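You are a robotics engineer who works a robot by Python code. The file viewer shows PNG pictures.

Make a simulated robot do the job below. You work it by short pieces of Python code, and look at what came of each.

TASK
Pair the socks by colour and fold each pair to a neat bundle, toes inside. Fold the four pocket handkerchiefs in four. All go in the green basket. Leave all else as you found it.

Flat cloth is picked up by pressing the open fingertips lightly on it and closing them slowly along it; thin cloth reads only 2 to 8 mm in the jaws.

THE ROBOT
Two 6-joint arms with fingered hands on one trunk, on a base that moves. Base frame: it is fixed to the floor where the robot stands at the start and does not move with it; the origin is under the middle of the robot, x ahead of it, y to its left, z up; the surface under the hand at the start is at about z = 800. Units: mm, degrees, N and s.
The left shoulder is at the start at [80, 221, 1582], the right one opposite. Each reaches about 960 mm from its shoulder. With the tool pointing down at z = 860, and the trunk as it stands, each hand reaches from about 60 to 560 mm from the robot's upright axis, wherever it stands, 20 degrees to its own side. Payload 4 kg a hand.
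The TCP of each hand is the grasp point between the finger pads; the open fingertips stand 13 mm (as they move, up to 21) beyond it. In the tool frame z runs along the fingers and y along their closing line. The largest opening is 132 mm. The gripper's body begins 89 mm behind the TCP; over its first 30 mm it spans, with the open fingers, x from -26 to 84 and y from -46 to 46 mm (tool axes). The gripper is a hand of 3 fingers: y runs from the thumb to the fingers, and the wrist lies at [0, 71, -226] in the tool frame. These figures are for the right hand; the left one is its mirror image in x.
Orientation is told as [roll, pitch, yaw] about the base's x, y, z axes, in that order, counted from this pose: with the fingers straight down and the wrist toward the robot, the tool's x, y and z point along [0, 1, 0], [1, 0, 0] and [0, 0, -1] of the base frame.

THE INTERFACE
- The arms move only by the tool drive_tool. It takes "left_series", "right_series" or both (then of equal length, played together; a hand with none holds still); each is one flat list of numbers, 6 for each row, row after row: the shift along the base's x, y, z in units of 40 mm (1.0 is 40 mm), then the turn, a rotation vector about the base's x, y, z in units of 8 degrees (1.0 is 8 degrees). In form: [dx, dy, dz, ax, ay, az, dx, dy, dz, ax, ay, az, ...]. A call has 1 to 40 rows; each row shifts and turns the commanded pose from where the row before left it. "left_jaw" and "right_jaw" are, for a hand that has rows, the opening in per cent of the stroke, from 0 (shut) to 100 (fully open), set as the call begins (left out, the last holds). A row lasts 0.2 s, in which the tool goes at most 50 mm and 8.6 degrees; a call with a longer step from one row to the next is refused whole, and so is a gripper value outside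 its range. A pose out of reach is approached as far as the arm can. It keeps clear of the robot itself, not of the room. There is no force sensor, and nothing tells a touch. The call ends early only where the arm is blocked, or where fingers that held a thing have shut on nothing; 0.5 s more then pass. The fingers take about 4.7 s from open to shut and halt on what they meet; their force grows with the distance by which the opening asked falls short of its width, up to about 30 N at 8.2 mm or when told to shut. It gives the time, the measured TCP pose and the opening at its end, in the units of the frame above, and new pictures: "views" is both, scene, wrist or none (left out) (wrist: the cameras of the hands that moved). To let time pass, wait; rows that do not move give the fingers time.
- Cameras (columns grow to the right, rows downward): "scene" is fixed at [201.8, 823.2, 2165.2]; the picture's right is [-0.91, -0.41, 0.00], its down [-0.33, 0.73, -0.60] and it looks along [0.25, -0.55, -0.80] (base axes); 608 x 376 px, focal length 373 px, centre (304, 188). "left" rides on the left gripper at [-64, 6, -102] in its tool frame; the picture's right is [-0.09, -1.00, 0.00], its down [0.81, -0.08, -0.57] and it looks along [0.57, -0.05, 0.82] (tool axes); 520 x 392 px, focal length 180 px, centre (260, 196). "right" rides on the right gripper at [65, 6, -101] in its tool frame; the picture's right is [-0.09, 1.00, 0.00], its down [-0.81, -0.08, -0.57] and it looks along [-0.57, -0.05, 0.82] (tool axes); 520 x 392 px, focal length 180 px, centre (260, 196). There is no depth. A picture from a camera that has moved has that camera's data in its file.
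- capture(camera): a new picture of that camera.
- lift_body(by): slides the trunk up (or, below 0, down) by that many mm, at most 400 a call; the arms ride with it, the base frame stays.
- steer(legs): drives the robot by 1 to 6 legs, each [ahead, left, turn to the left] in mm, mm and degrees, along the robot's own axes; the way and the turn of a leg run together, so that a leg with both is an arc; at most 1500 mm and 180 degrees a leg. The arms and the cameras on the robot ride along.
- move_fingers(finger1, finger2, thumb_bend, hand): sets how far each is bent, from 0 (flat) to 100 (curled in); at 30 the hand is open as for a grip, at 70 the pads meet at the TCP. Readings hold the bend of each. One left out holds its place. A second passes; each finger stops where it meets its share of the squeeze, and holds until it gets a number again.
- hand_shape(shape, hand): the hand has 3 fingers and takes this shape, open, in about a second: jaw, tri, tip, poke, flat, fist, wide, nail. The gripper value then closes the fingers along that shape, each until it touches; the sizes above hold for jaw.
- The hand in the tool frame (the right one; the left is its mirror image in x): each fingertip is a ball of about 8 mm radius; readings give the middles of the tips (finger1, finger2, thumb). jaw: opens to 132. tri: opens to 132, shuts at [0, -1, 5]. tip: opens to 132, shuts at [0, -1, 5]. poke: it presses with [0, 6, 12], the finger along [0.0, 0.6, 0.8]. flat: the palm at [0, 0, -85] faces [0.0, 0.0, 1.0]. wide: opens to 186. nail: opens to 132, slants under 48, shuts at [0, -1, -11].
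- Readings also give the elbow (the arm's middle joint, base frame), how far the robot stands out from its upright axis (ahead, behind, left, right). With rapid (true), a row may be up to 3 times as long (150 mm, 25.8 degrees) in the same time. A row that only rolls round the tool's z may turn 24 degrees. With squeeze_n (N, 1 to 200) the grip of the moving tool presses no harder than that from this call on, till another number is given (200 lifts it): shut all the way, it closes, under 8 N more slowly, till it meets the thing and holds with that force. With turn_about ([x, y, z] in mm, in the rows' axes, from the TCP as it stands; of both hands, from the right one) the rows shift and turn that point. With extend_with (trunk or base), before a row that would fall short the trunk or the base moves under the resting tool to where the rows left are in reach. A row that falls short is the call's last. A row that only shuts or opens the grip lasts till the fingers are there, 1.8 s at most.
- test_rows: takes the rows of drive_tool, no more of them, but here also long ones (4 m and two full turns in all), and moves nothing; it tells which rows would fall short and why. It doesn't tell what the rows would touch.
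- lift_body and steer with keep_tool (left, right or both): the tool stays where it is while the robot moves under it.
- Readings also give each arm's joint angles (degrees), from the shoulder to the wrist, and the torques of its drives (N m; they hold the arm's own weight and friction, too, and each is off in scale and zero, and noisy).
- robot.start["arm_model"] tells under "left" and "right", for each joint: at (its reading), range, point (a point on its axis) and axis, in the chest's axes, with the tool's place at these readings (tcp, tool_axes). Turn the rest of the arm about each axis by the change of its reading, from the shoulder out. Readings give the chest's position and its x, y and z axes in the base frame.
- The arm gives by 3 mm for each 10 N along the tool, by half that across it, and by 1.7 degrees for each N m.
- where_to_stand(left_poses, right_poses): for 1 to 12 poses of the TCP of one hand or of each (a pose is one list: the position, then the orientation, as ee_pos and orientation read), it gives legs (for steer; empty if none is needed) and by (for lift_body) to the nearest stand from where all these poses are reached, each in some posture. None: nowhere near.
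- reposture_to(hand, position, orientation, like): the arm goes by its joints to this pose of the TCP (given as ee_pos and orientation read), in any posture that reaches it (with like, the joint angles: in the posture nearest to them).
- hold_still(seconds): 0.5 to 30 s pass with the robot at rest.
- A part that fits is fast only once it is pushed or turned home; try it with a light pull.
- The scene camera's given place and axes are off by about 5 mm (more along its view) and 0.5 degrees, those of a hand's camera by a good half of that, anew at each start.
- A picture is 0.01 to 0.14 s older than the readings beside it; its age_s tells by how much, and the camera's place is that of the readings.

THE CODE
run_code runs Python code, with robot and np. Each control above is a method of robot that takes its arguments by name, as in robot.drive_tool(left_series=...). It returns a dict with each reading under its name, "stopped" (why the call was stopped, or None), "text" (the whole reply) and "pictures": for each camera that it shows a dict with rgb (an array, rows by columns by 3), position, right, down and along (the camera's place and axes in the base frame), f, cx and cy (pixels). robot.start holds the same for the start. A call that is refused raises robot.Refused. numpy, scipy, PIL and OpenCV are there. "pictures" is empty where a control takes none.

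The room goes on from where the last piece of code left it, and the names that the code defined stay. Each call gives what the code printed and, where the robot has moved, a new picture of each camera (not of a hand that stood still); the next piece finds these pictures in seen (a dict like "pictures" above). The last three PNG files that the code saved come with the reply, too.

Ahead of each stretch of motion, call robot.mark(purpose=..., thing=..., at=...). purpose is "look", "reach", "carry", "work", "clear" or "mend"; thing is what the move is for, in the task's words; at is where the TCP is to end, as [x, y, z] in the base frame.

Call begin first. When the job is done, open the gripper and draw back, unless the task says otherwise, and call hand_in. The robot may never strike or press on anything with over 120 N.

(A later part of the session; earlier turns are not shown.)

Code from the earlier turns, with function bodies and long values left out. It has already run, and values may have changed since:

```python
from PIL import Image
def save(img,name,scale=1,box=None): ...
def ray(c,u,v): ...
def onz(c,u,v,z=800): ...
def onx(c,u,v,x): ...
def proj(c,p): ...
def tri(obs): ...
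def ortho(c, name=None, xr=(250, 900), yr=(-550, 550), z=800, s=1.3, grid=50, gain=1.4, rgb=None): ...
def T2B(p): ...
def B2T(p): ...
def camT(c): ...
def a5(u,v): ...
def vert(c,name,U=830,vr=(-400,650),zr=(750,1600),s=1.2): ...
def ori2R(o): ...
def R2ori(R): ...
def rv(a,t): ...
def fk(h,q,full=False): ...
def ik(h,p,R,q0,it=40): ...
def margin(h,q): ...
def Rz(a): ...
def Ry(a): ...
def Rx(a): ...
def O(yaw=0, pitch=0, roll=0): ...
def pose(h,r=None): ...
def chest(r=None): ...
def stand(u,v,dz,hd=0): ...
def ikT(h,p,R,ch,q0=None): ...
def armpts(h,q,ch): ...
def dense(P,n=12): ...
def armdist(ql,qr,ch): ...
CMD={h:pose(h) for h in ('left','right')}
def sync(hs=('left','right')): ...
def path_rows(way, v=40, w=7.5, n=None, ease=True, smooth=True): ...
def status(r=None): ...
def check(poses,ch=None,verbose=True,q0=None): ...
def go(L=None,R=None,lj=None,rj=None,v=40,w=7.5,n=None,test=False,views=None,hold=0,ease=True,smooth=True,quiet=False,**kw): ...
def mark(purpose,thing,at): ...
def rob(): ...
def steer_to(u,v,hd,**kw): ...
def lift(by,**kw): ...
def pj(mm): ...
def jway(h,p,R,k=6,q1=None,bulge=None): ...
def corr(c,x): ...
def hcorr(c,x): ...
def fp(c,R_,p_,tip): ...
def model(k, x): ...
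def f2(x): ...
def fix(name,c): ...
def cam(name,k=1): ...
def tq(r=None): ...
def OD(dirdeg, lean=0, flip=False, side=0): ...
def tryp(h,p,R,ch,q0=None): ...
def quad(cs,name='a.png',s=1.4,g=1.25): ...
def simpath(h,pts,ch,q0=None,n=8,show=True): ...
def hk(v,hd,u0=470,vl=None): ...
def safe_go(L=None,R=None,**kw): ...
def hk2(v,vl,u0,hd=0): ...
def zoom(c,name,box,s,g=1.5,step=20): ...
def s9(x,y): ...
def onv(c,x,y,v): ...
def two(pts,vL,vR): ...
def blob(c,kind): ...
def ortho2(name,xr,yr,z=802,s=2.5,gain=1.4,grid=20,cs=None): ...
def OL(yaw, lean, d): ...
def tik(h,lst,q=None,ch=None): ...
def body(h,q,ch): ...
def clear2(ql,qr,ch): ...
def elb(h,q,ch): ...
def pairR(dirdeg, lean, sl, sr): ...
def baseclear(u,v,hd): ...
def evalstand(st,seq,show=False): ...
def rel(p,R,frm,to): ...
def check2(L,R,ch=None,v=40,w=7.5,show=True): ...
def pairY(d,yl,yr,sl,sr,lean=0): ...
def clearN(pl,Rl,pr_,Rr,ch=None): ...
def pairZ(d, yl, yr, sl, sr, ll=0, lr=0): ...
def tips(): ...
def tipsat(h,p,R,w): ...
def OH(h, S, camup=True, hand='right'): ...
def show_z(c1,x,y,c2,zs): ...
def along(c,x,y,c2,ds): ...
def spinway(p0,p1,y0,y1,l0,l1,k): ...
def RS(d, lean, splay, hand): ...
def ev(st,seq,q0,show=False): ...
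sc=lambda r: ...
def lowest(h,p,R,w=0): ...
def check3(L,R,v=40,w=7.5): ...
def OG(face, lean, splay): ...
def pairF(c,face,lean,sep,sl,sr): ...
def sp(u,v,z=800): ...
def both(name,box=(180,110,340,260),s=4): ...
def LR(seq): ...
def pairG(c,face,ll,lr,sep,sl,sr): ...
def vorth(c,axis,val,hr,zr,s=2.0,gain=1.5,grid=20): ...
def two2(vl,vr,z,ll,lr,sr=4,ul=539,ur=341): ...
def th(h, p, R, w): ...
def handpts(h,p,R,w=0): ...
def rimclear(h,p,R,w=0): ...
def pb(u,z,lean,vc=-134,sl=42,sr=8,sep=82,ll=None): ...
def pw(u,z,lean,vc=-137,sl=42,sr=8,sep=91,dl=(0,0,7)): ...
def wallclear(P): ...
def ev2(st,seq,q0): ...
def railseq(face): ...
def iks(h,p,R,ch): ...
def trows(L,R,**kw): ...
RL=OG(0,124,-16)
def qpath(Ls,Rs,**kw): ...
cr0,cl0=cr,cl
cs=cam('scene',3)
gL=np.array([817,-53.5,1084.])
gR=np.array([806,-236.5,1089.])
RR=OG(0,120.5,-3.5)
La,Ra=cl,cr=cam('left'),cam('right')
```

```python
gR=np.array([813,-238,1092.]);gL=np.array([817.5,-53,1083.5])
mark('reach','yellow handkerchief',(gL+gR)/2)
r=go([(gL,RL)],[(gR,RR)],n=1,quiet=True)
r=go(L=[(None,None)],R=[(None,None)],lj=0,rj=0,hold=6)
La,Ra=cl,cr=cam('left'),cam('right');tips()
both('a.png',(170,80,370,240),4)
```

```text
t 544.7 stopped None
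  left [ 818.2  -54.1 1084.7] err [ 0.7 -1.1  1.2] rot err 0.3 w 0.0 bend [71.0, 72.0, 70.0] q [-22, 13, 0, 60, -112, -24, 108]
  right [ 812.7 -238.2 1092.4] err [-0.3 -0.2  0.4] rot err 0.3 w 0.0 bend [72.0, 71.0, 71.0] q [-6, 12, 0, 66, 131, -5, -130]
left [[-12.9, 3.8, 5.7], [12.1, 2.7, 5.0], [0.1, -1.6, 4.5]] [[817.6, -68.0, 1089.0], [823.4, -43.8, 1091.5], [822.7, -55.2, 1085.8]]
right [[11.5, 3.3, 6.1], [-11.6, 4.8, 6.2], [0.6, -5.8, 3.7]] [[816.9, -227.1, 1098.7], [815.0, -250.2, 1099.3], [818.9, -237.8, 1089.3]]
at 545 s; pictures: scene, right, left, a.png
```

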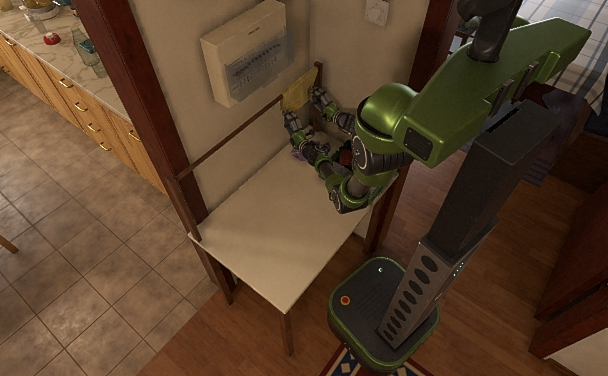

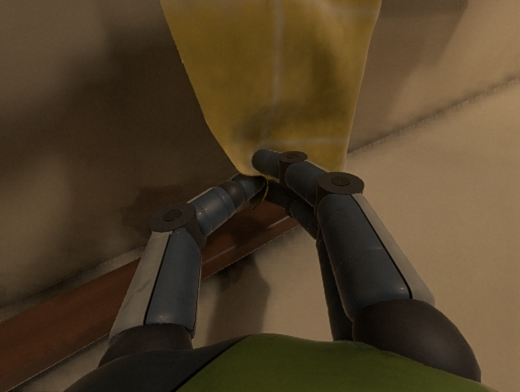

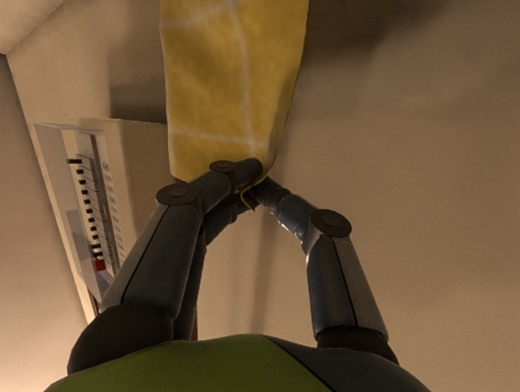

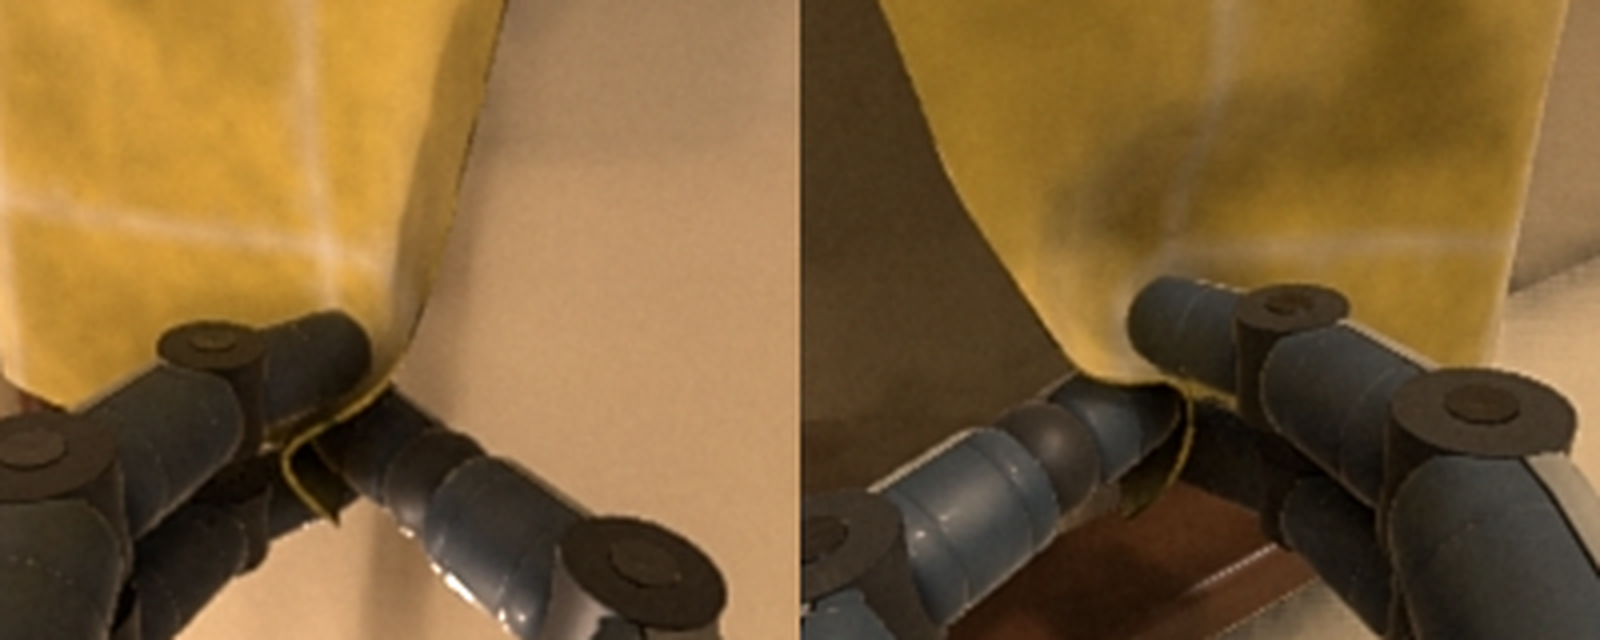

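```python
seq=[(((788,-50,1100),OG(0,117,-15)),((782,-233,1106),OG(0,114,-1))),
     pairF((715,-125,1112),-3,100,186,12,3),pairF((635,-85,1110),-8,82,190,5,3),pairF((567,-35,1100),-12,66,195,0,0)]
L,R=LR(seq);qpath(L,R,v=34,w=6);print(trows(L,R,v=34,w=6))
```

```text
[-25, 11, 0, 67, -94, -25, 91] [-3, 9, 0, 72, 67, -7, -67] wall 14 arms 39
[-27, 6, 0, 78, -69, -29, 67] [-2, 4, 0, 83, 32, -16, -33] wall 12 arms 38
[-29, 2, 0, 88, -53, -34, 53] [-2, 0, 0, 92, 22, -24, -23] wall 15 arms 38
[-31, -1, 0, 96, -43, -41, 44] [-2, -4, 0, 99, 17, -32, -18] wall 18 arms 40
[-32, -4, 0, 103, -36, -49, 39] [-2, -7, 0, 105, 13, -39, -15] wall 24 arms 41
[-33, -7, 0, 109, -31, -56, 37] [-4, -11, 0, 112, 7, -47, -8] wall 33 arms 38
[-34, -9, 0, 114, -27, -64, 35] [-7, -14, 0, 118, 2, -55, -2] wall 44 arms 35
[-34, -11, 0, 120, -24, -71, 33] [-10, -16, 0, 124, -2, -63, 3] wall 60 arms 32
[-34, -13, 0, 124, -21, -78, 32] [-15, -18, 0, 128, -5, -71, 9] wall 80 arms 29
[-34, -15, 0, 128, -18, -85, 31] [-20, -19, 0, 131, -9, -79, 16] wall 101 arms 25
[-33, -16, 0, 132, -15, -91, 30] [-25, -19, 0, 134, -11, -88, 22] wall 120 arms 22
[-33, -17, 0, 133, -14, -94, 29] [-28, -19, 0, 135, -12, -92, 25] wall 128 arms 21
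every row is in reach
at 545 s; pictures: scene
```

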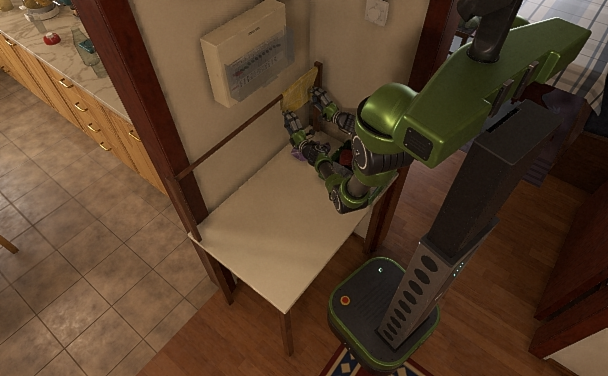

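```python
seq[0]=(((790,-47,1100),OG(0,118,-15)),((785,-231,1106),OG(0,115,-1.5)))
L,R=LR(seq)
mark('carry','yellow handkerchief',(567,-35,1100))
r=safe_go(L,R,v=32,w=5.5)
La,Ra=cl,cr=cam('left'),cam('right');quad([cl,cr],'a.png')
```

```text
t 548.2 stopped None
  left [ 586.4   58.9 1101.7] err [-0.8 -1.5  1.7] rot err 0.1 w 0.0 bend [71.0, 72.0, 70.0] q [-30, -19, 0, 134, -13, -92, 27]
  right [ 545.7 -130.8 1101.6] err [-1.  -0.4  1.6] rot err 0.3 w 0.0 bend [72.0, 71.0, 72.0] q [-32, -18, 0, 134, -14, -93, 28]
at 550 s; pictures: scene, right, left, a.png
```

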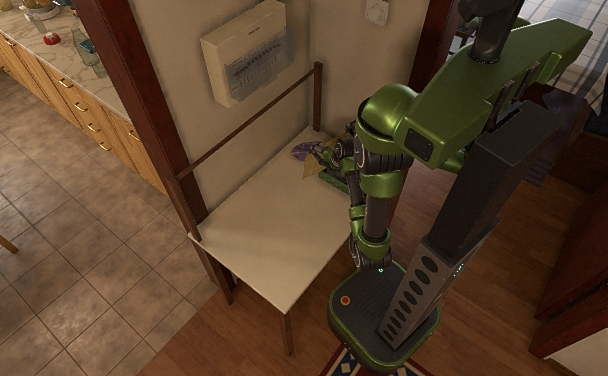

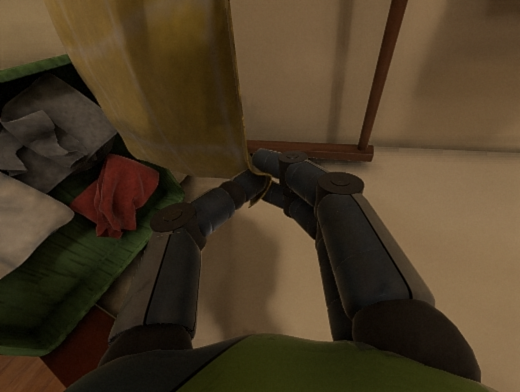

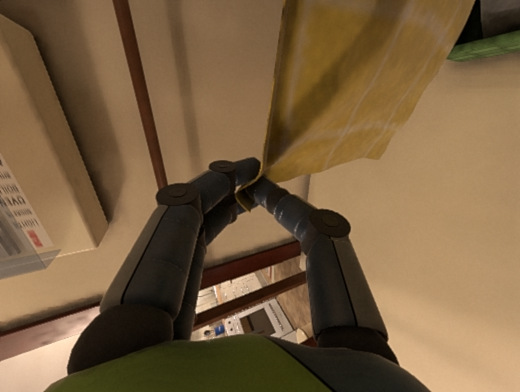

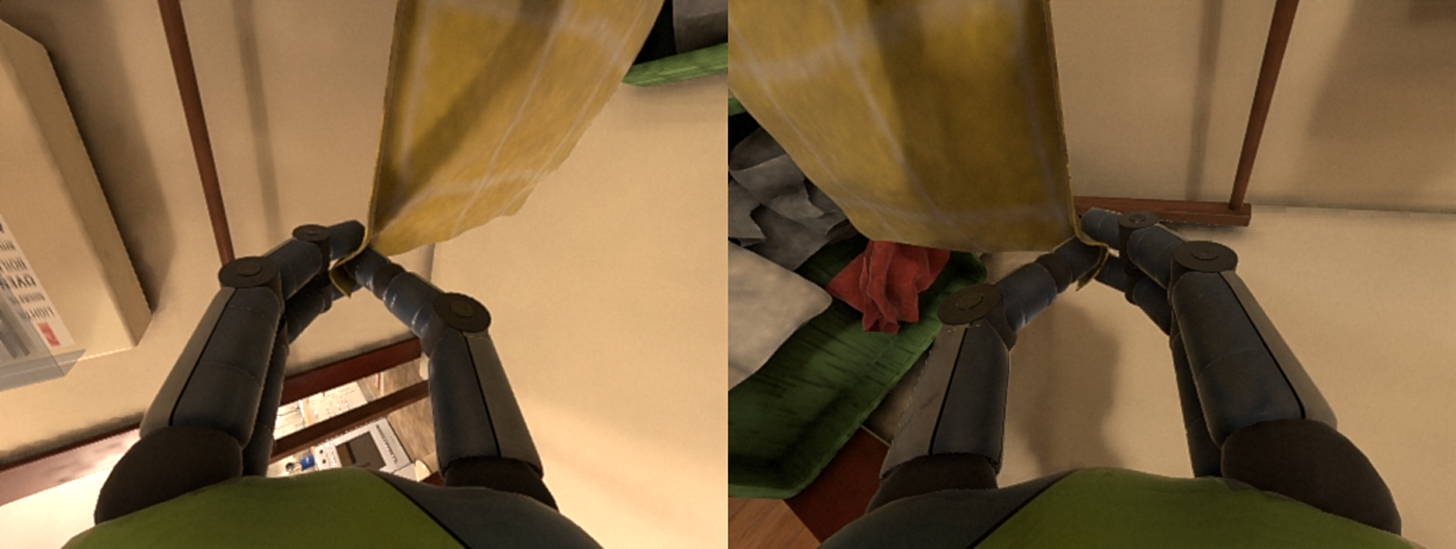

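```python
to=(-50,220,-18)
mark('carry','yellow handkerchief',(434,150,1054))
steer_to(*to)
print(np.linalg.norm(CMD['left'][0]-CMD['right'][0]))
seq=[pairG((422,138,1075),-45,64,58,194,0,10),pairG((434,150,1054),-90,64,43,194,0,20)]
L,R=LR(seq);check3(L,R)
r=safe_go(L,R,v=40,hold=2)
La,Ra=cl,cr=cam('left'),cam('right');cs=cam('scene',3)
ims=[vorth(c,'v',143,(290,590),(800,1090),s=2.0) for c in (cl,cr,cs)]
Image.fromarray(np.concatenate(ims,1)).save('b.png');quad([cl,cr],'a.png')
```

```text
robot [-53.8 223.2 -18.1]
t 552.7 stopped None
  left [ 429.4  163.6 1102.2] err [0. 0. 0.] rot err 0.0 w 0.0 bend [71.0, 72.0, 70.0] q [-30, -19, 0, 134, -13, -92, 27]
  right [ 368.9  -20.4 1101.9] err [0. 0. 0.] rot err 0.0 w 0.0 bend [72.0, 71.0, 72.0] q [-32, -18, 0, 134, -14, -92, 28]
193.71533238233877
[22, 29, 35, 40, 42, 46, 50, 55, 60, 51, 44] [13, 15, 15, 12, 11, 10, 10, 10, 10, 10, 10]
t 556.5 stopped None
  left [ 529.7  148.2 1054.8] err [-1.3 -1.8  0.8] rot err 0.2 w 0.0 bend [72.0, 72.0, 70.0] q [8, 9, 0, 99, 25, -102, -73]
  right [ 337.1  149.6 1054.4] err [ 0.1 -0.4  0.4] rot err 0.4 w 0.0 bend [72.0, 72.0, 73.0] q [-60, 5, 0, 110, -12, -105, 115]
at 558 s; pictures: scene, right, left, b.png, a.png
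```

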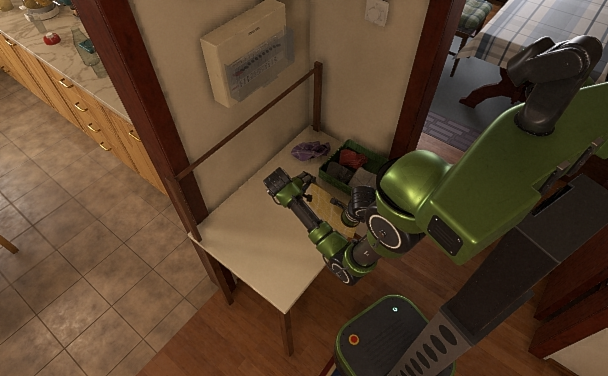

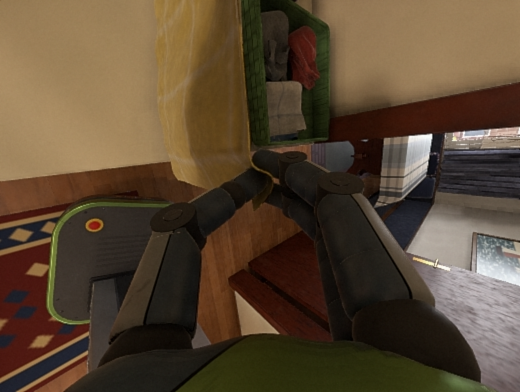

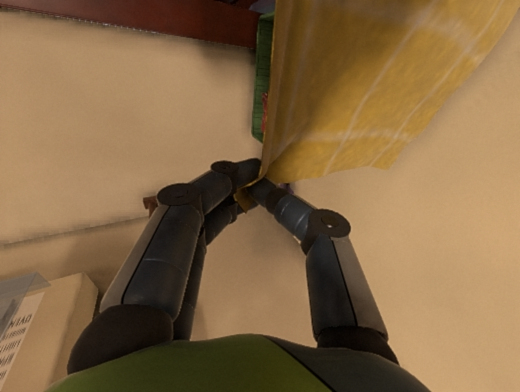

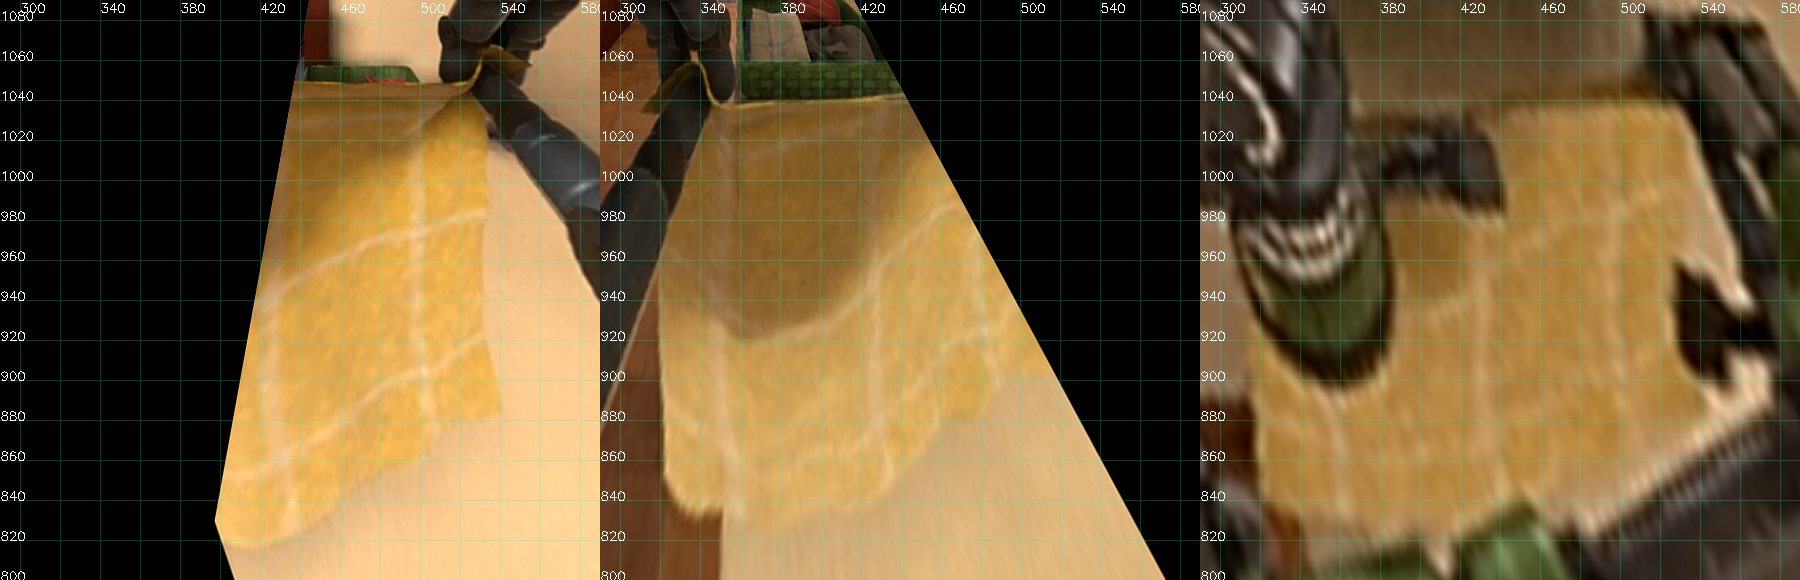

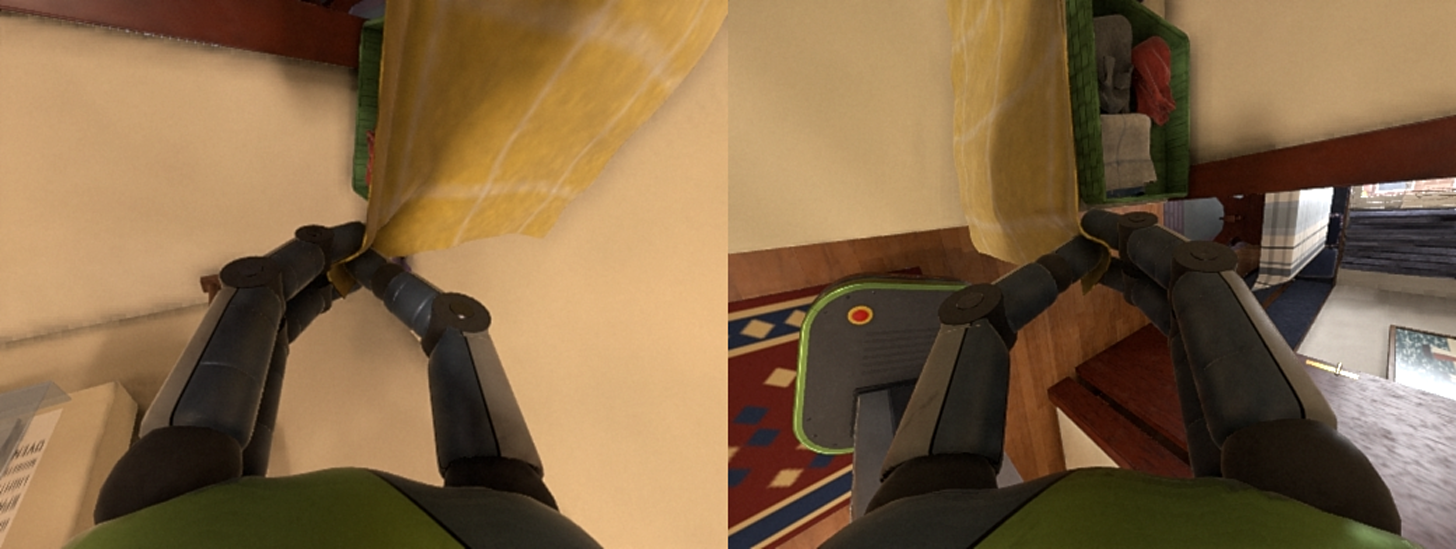

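```python
La,Ra=cl,cr=cam('left'),cam('right');cs=cam('scene',3);tips()
for z in (825,835,845): print(z,onz(cl,390,169,z).round(),onz(cr,176,177,z).round())
zoom(cs,'b.png',(290,170,380,260),8,1.4,10);both('a.png',(150,100,420,260),3)
ortho2('c.png',(290,590),(60,220),z=835,s=2.5,cs=(cl,cr,cs))
```

```text
left [[-12.1, 2.6, 4.9], [12.1, 2.7, 5.0], [0.1, -0.9, 3.0]] [[517.6, 142.6, 1055.0], [541.8, 142.5, 1055.0], [529.8, 145.9, 1052.7]]
right [[11.5, 3.3, 6.1], [-12.0, 2.9, 5.5], [0.4, -4.5, 2.5]] [[349.9, 145.9, 1055.3], [327.6, 141.2, 1049.6], [338.3, 151.4, 1049.7]]
825 [560. 118. 825.] [324. 139. 825.]
835 [557. 123. 835.] [325. 141. 835.]
845 [553. 127. 845.] [326. 144. 845.]
at 558 s; pictures: b.png, a.png, c.png
```

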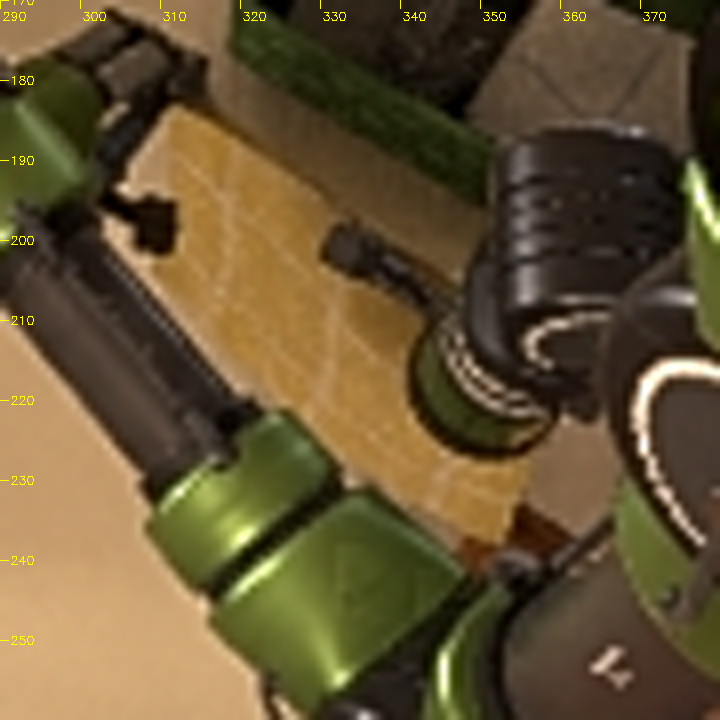

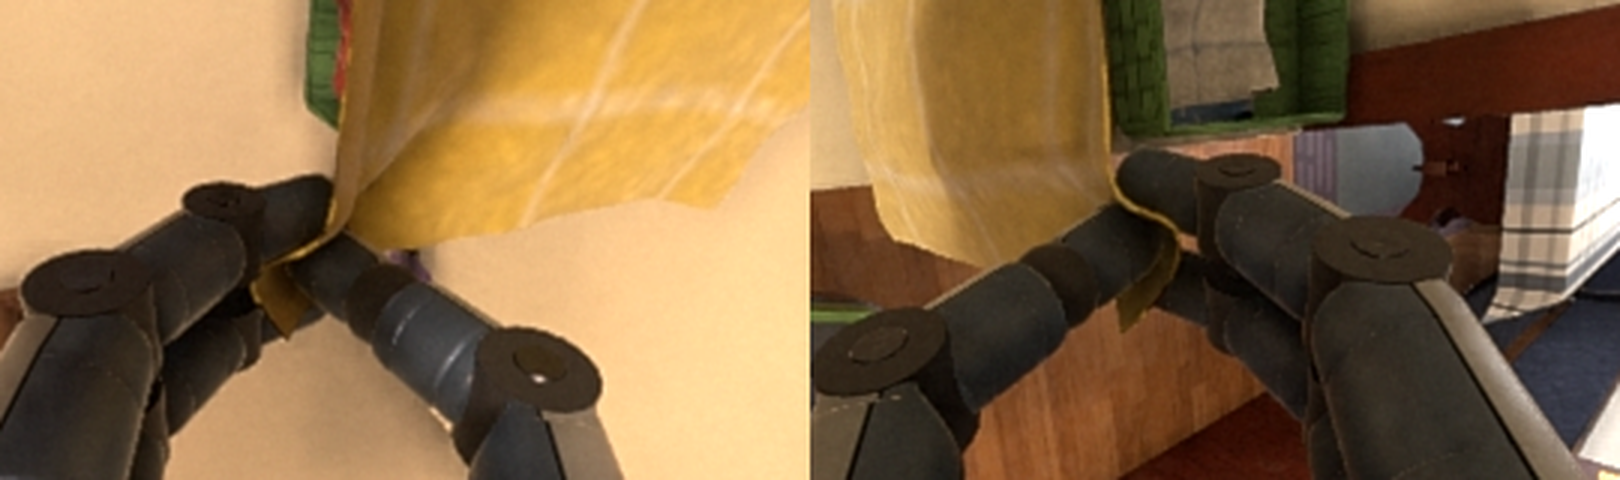

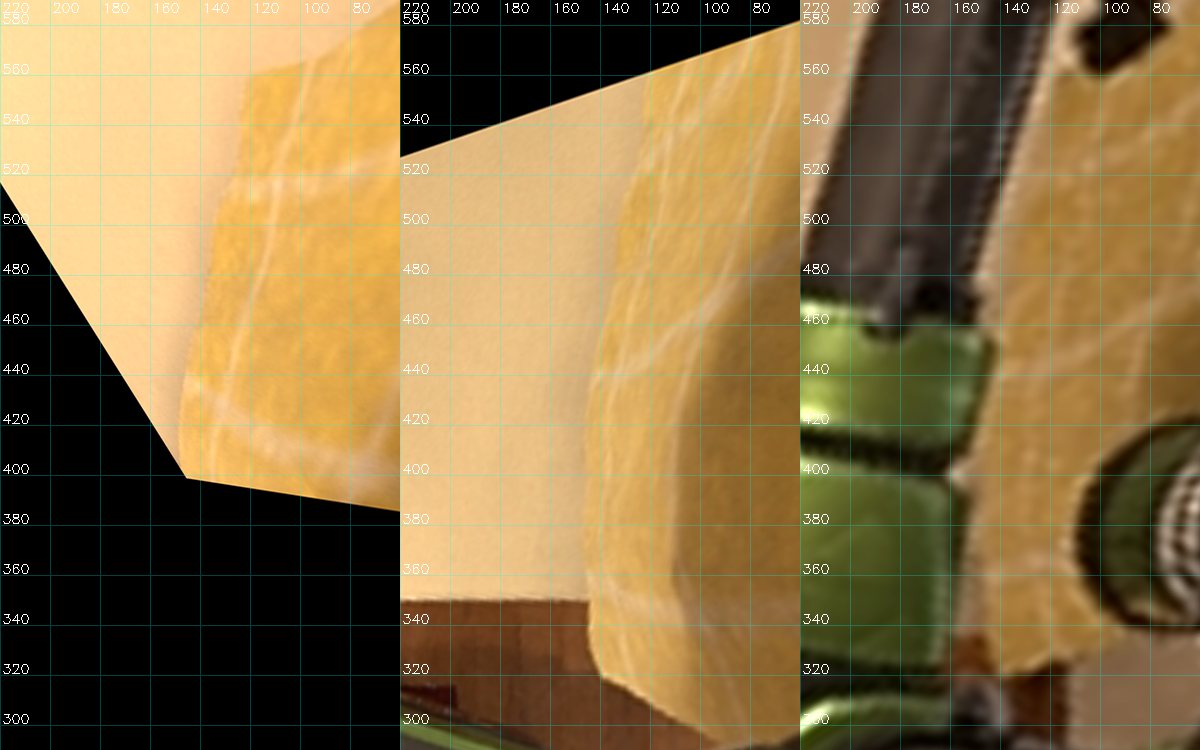

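```python
def pg(v,z,ll,lr,sr,dv=0,ul=527,ur=335): return (((ul,v+dv,z),OG(-90,ll,0)),((ur,v,z),OG(-90,lr,sr)))
pre=pg(152,1034,60,43,20,10)
lay=[pg(v,z,ll,lr,sr,dv) for v,z,ll,lr,sr,dv in [(112,1021,59,43,18,8),(77,996,57,43,16,6),(52,958,54,43,12,3),(26,915,50,44,8,1),(12,892,48,44,6,0)]]
L,R=LR([pre]+lay);check3(L,R)
mark('work','yellow handkerchief',(431,12,892))
L,R=LR([pre]);safe_go(L,R,v=30,quiet=True)
L,R=LR(lay);r=safe_go(L,R,v=44,ease=False)
La,Ra=cl,cr=cam('left'),cam('right');cs=cam('scene',3)
quad([cl,cr],'a.png')
ortho2('b.png',(290,590),(-60,160),z=803,s=2.5,cs=(cl,cr,cs))
```

```text
[42, 50, 53, 48, 38, 31, 30] [13, 14, 16, 19, 22, 26, 28]
t 560.8 stopped None
  left [526.2  11.1 891.8] err [-0.8 -0.9 -0.2] rot err 0.1 w 0.0 bend [72.0, 72.0, 70.0] q [-14, 20, 0, 63, 7, -79, -59]
  right [334.6  10.8 892.4] err [-0.4 -1.2  0.4] rot err 0.2 w 0.0 bend [72.0, 72.0, 73.0] q [-40, -1, 0, 92, -6, -88, 108]
at 561 s; pictures: scene, right, left, a.png, b.png
```

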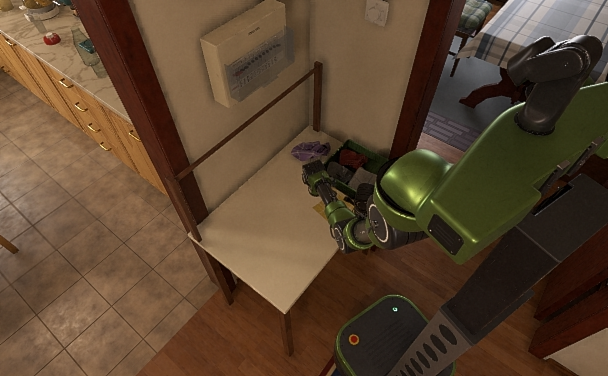

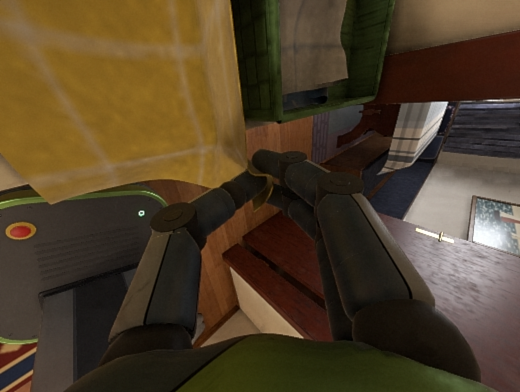

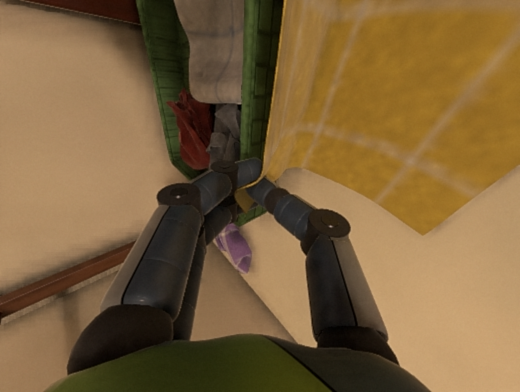

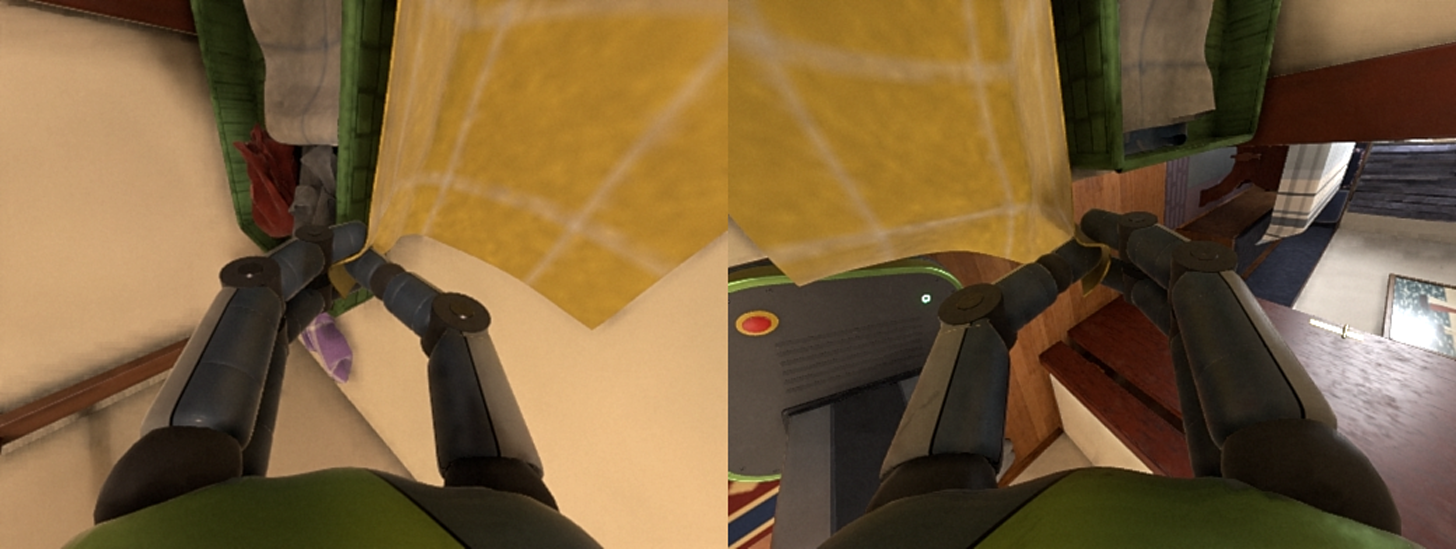

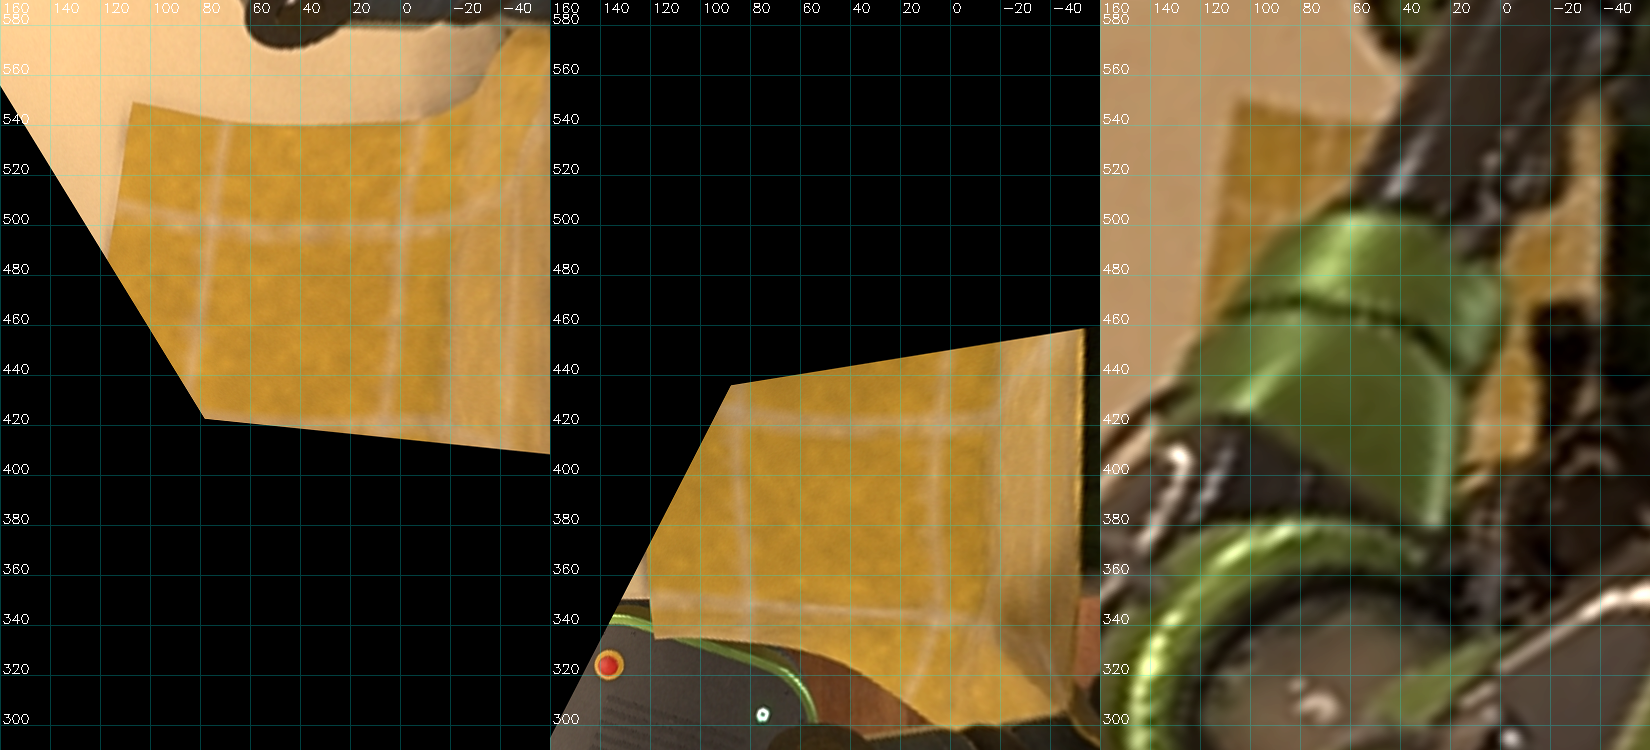

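```python
k=dict(ul=527,ur=334)
seq=[two2(19,24,883,48,44,**k),two2(38,48,869,46,43,**k),two2(65,77,848,43,40,**k),two2(86,96,826,39,38,**k)]
L,R=LR(seq);check3(L,R,v=30)
mark('work','yellow handkerchief',(431,91,826))
r=safe_go(L,R,v=30)
La,Ra=cl,cr=cam('left'),cam('right');cs=cam('scene',3)
quad([cl,cr],'a.png')
ortho2('b.png',(290,590),(-60,160),z=805,s=2.5,cs=(cl,cr))
```

```text
[21, 14, 11, 11, 12] [28, 30, 33, 36, 38]
t 562.6 stopped None
  left [526.1  85.1 825.1] err [-0.9 -0.9 -0.9] rot err 0.2 w 0.0 bend [72.0, 72.0, 70.0] q [-10, 20, 0, 55, -1, -75, -62]
  right [333.5  95.3 826. ] err [-0.5 -0.7  0. ] rot err 0.3 w 0.0 bend [72.0, 72.0, 73.0] q [-48, 6, 0, 74, -1, -76, 117]
at 563 s; pictures: scene, right, left, a.png, b.png
```

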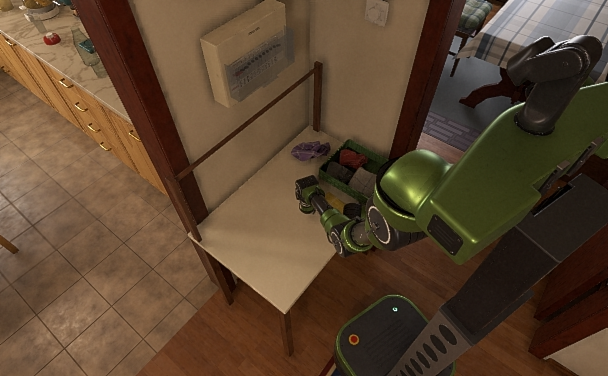

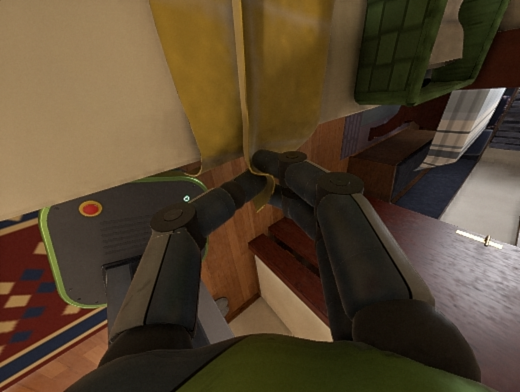

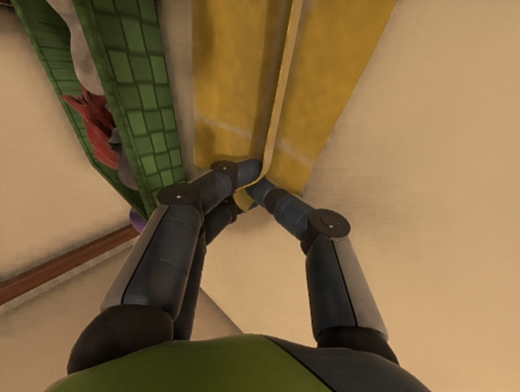

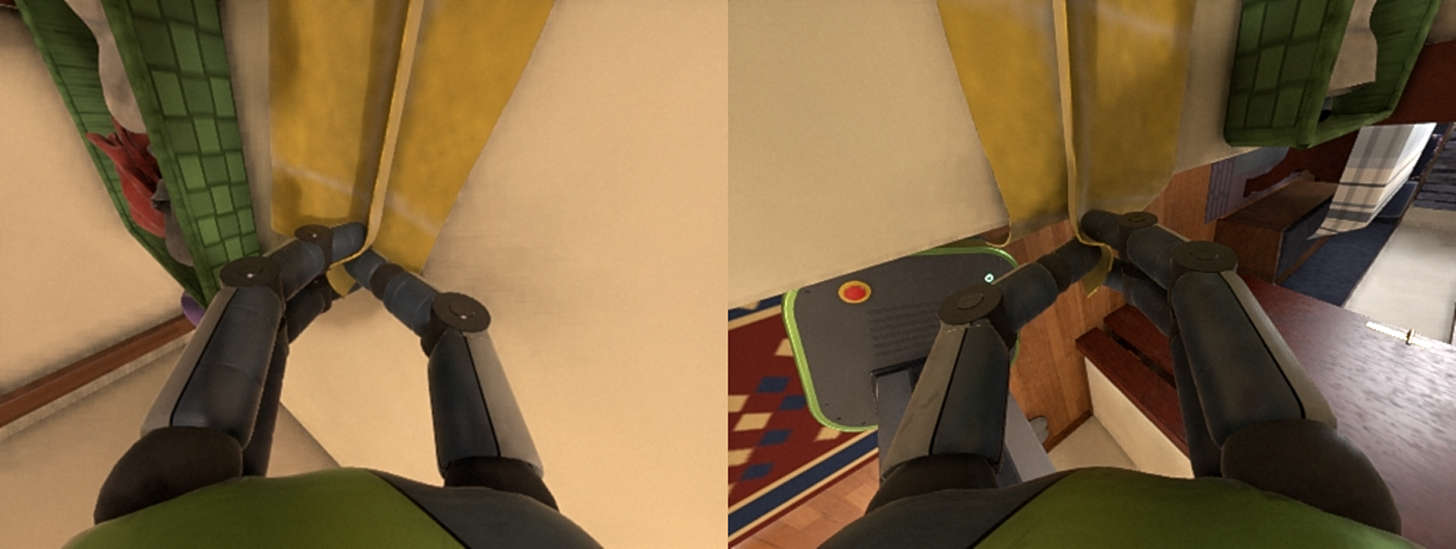

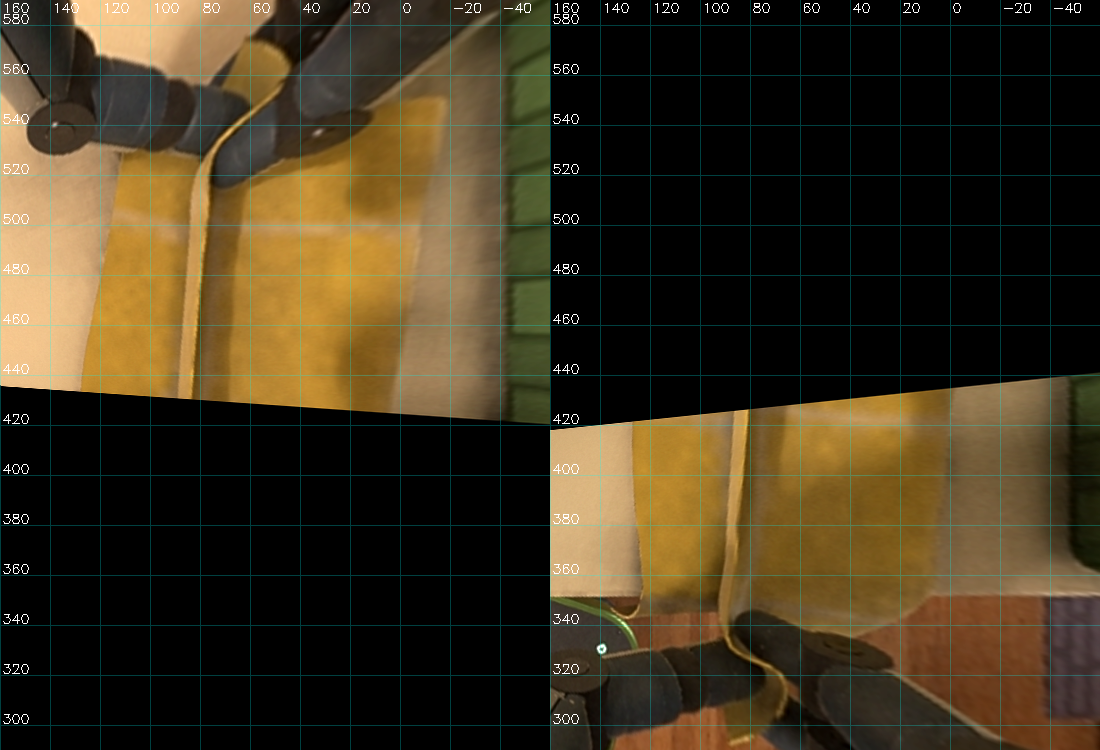

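```python
L,R=LR([two2(90,100,825.5,39,38,**k)]);go(L,R,n=1,quiet=True)
rl=[two2(114,124,827,39,38,ul=527,ur=331),two2(132,138,838,39,38,ul=529,ur=322)]
L,R=LR(rl);check3(L,R,v=20)
mark('clear','yellow handkerchief',(426,135,838))
go(L=[(None,None)],R=[(None,None)],lj=15,rj=15,hold=2,quiet=True)
r=safe_go(L,R,v=20)
La,Ra=cl,cr=cam('left'),cam('right');cs=cam('scene',3)
quad([cl,cr],'a.png')
ortho2('b.png',(290,590),(-60,160),z=805,s=2.5,cs=(cl,cr))
```

```text
[8, 4, 2, 2] [39, 38, 37, 36]
t 567.2 stopped None
  left [528.6 130.9 837.6] err [-0.4 -1.1 -0.4] rot err 0.1 w 20.1 bend [64.0, 64.0, 64.0] q [-5, 15, 0, 64, -1, -79, -67]
  right [322.2 136.4 837. ] err [ 0.2 -1.6 -1. ] rot err 0.3 w 19.4 bend [64.0, 64.0, 64.0] q [-53, 8, 0, 74, -1, -78, 123]
at 567 s; pictures: scene, right, left, a.png, b.png
```

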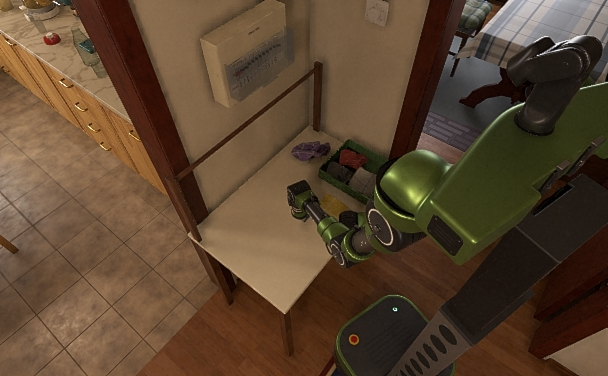

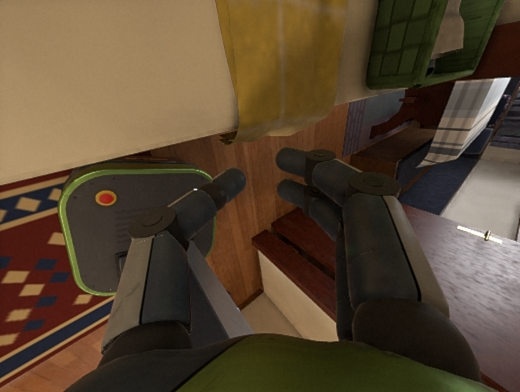

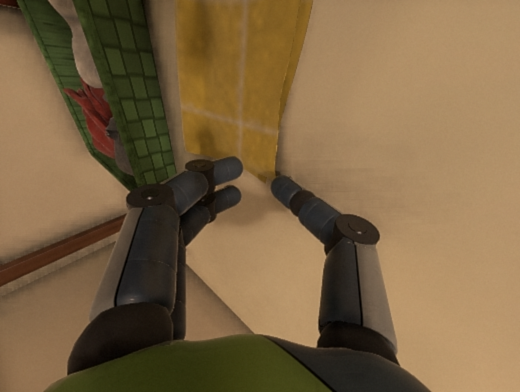

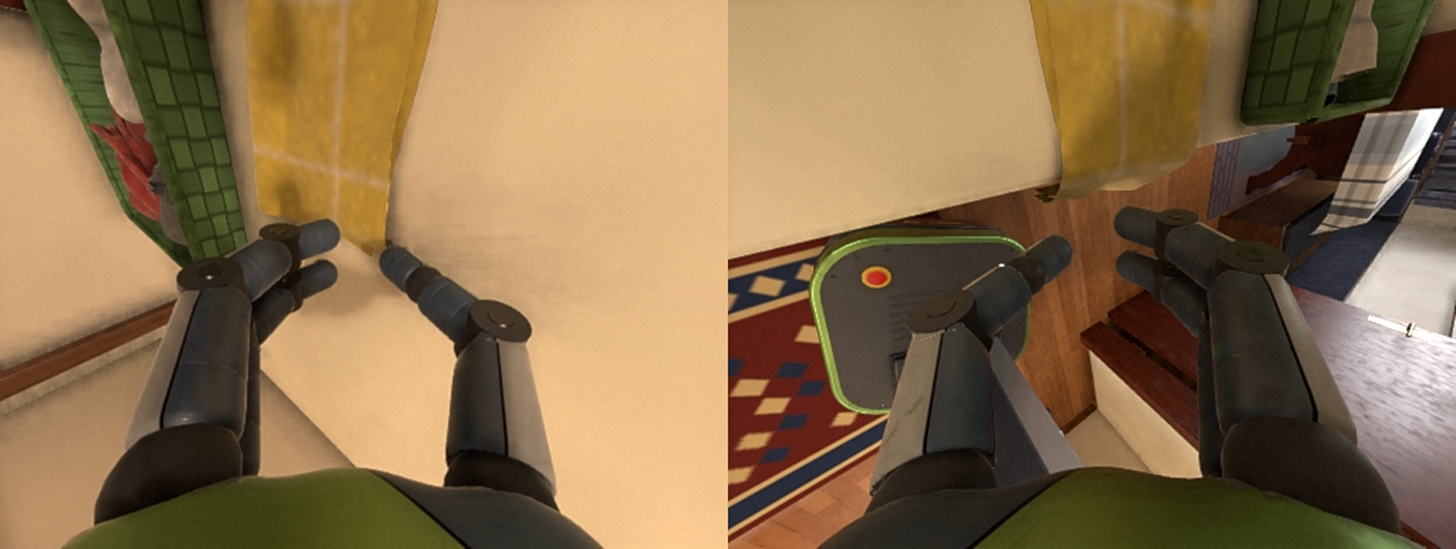

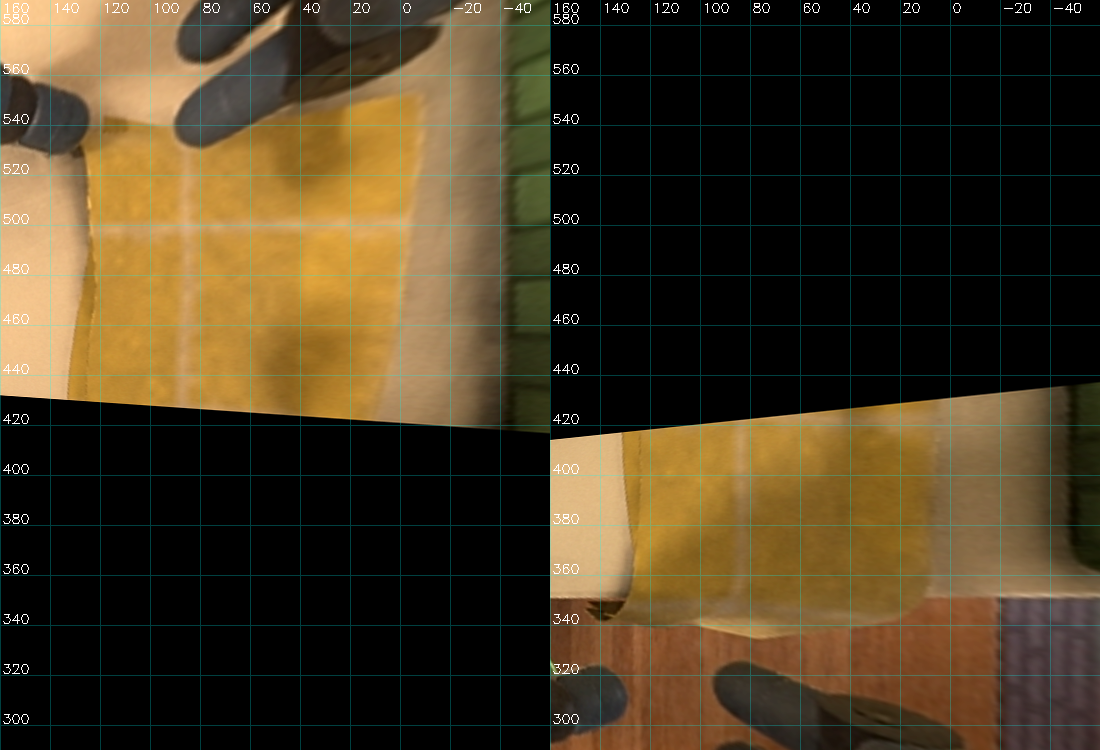

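```python
Ls=[((524,164,885),OG(-82,47,0)),((450,180,895),OG(-55,52,0)),((350,162,880),OG(-25,62,-18)),((290,138,828),OG(0,76,-38)),((298,126,786),OG(0,85,-42))]
Rs=[((308,128,858),OG(-72,42,10)),((290,85,870),OG(-35,50,12)),((284,38,855),OG(-5,62,14)),((282,18,818),OG(0,76,13)),((294,16,786),OG(0,85,12))]
check3(Ls,Rs)
mark('reach','yellow handkerchief',(296,71,786))
r=safe_go(Ls,Rs,lj=37,rj=37)
La,Ra=cl,cr=cam('left'),cam('right');cs=cam('scene',3)
zoom(cl,'a.png',(215,55,315,205),6,1.6,10);zoom(cr,'b.png',(205,0,305,195),5,1.8,10)
```

```text
[10, 26, 43, 59, 74, 83, 80, 76, 72, 72, 70, 69, 69, 68, 58, 51, 47, 45] [34, 32, 30, 31, 31, 32, 33, 35, 37, 40, 39, 37, 36, 36, 36, 38, 43, 46]
t 573.1 stopped None
  left [298.  124.8 785.3] err [ 0.  -1.2 -0.7] rot err 0.2 w 48.6 bend [55.0, 55.0, 55.0] q [-54, -18, 0, 61, -90, -19, 115]
  right [293.5  14.9 784.9] err [-0.5 -1.1 -1.1] rot err 0.3 w 47.9 bend [55.0, 55.0, 55.0] q [-12, -20, 0, 64, 88, -14, -101]
at 573 s; pictures: scene, right, left, a.png, b.png
```

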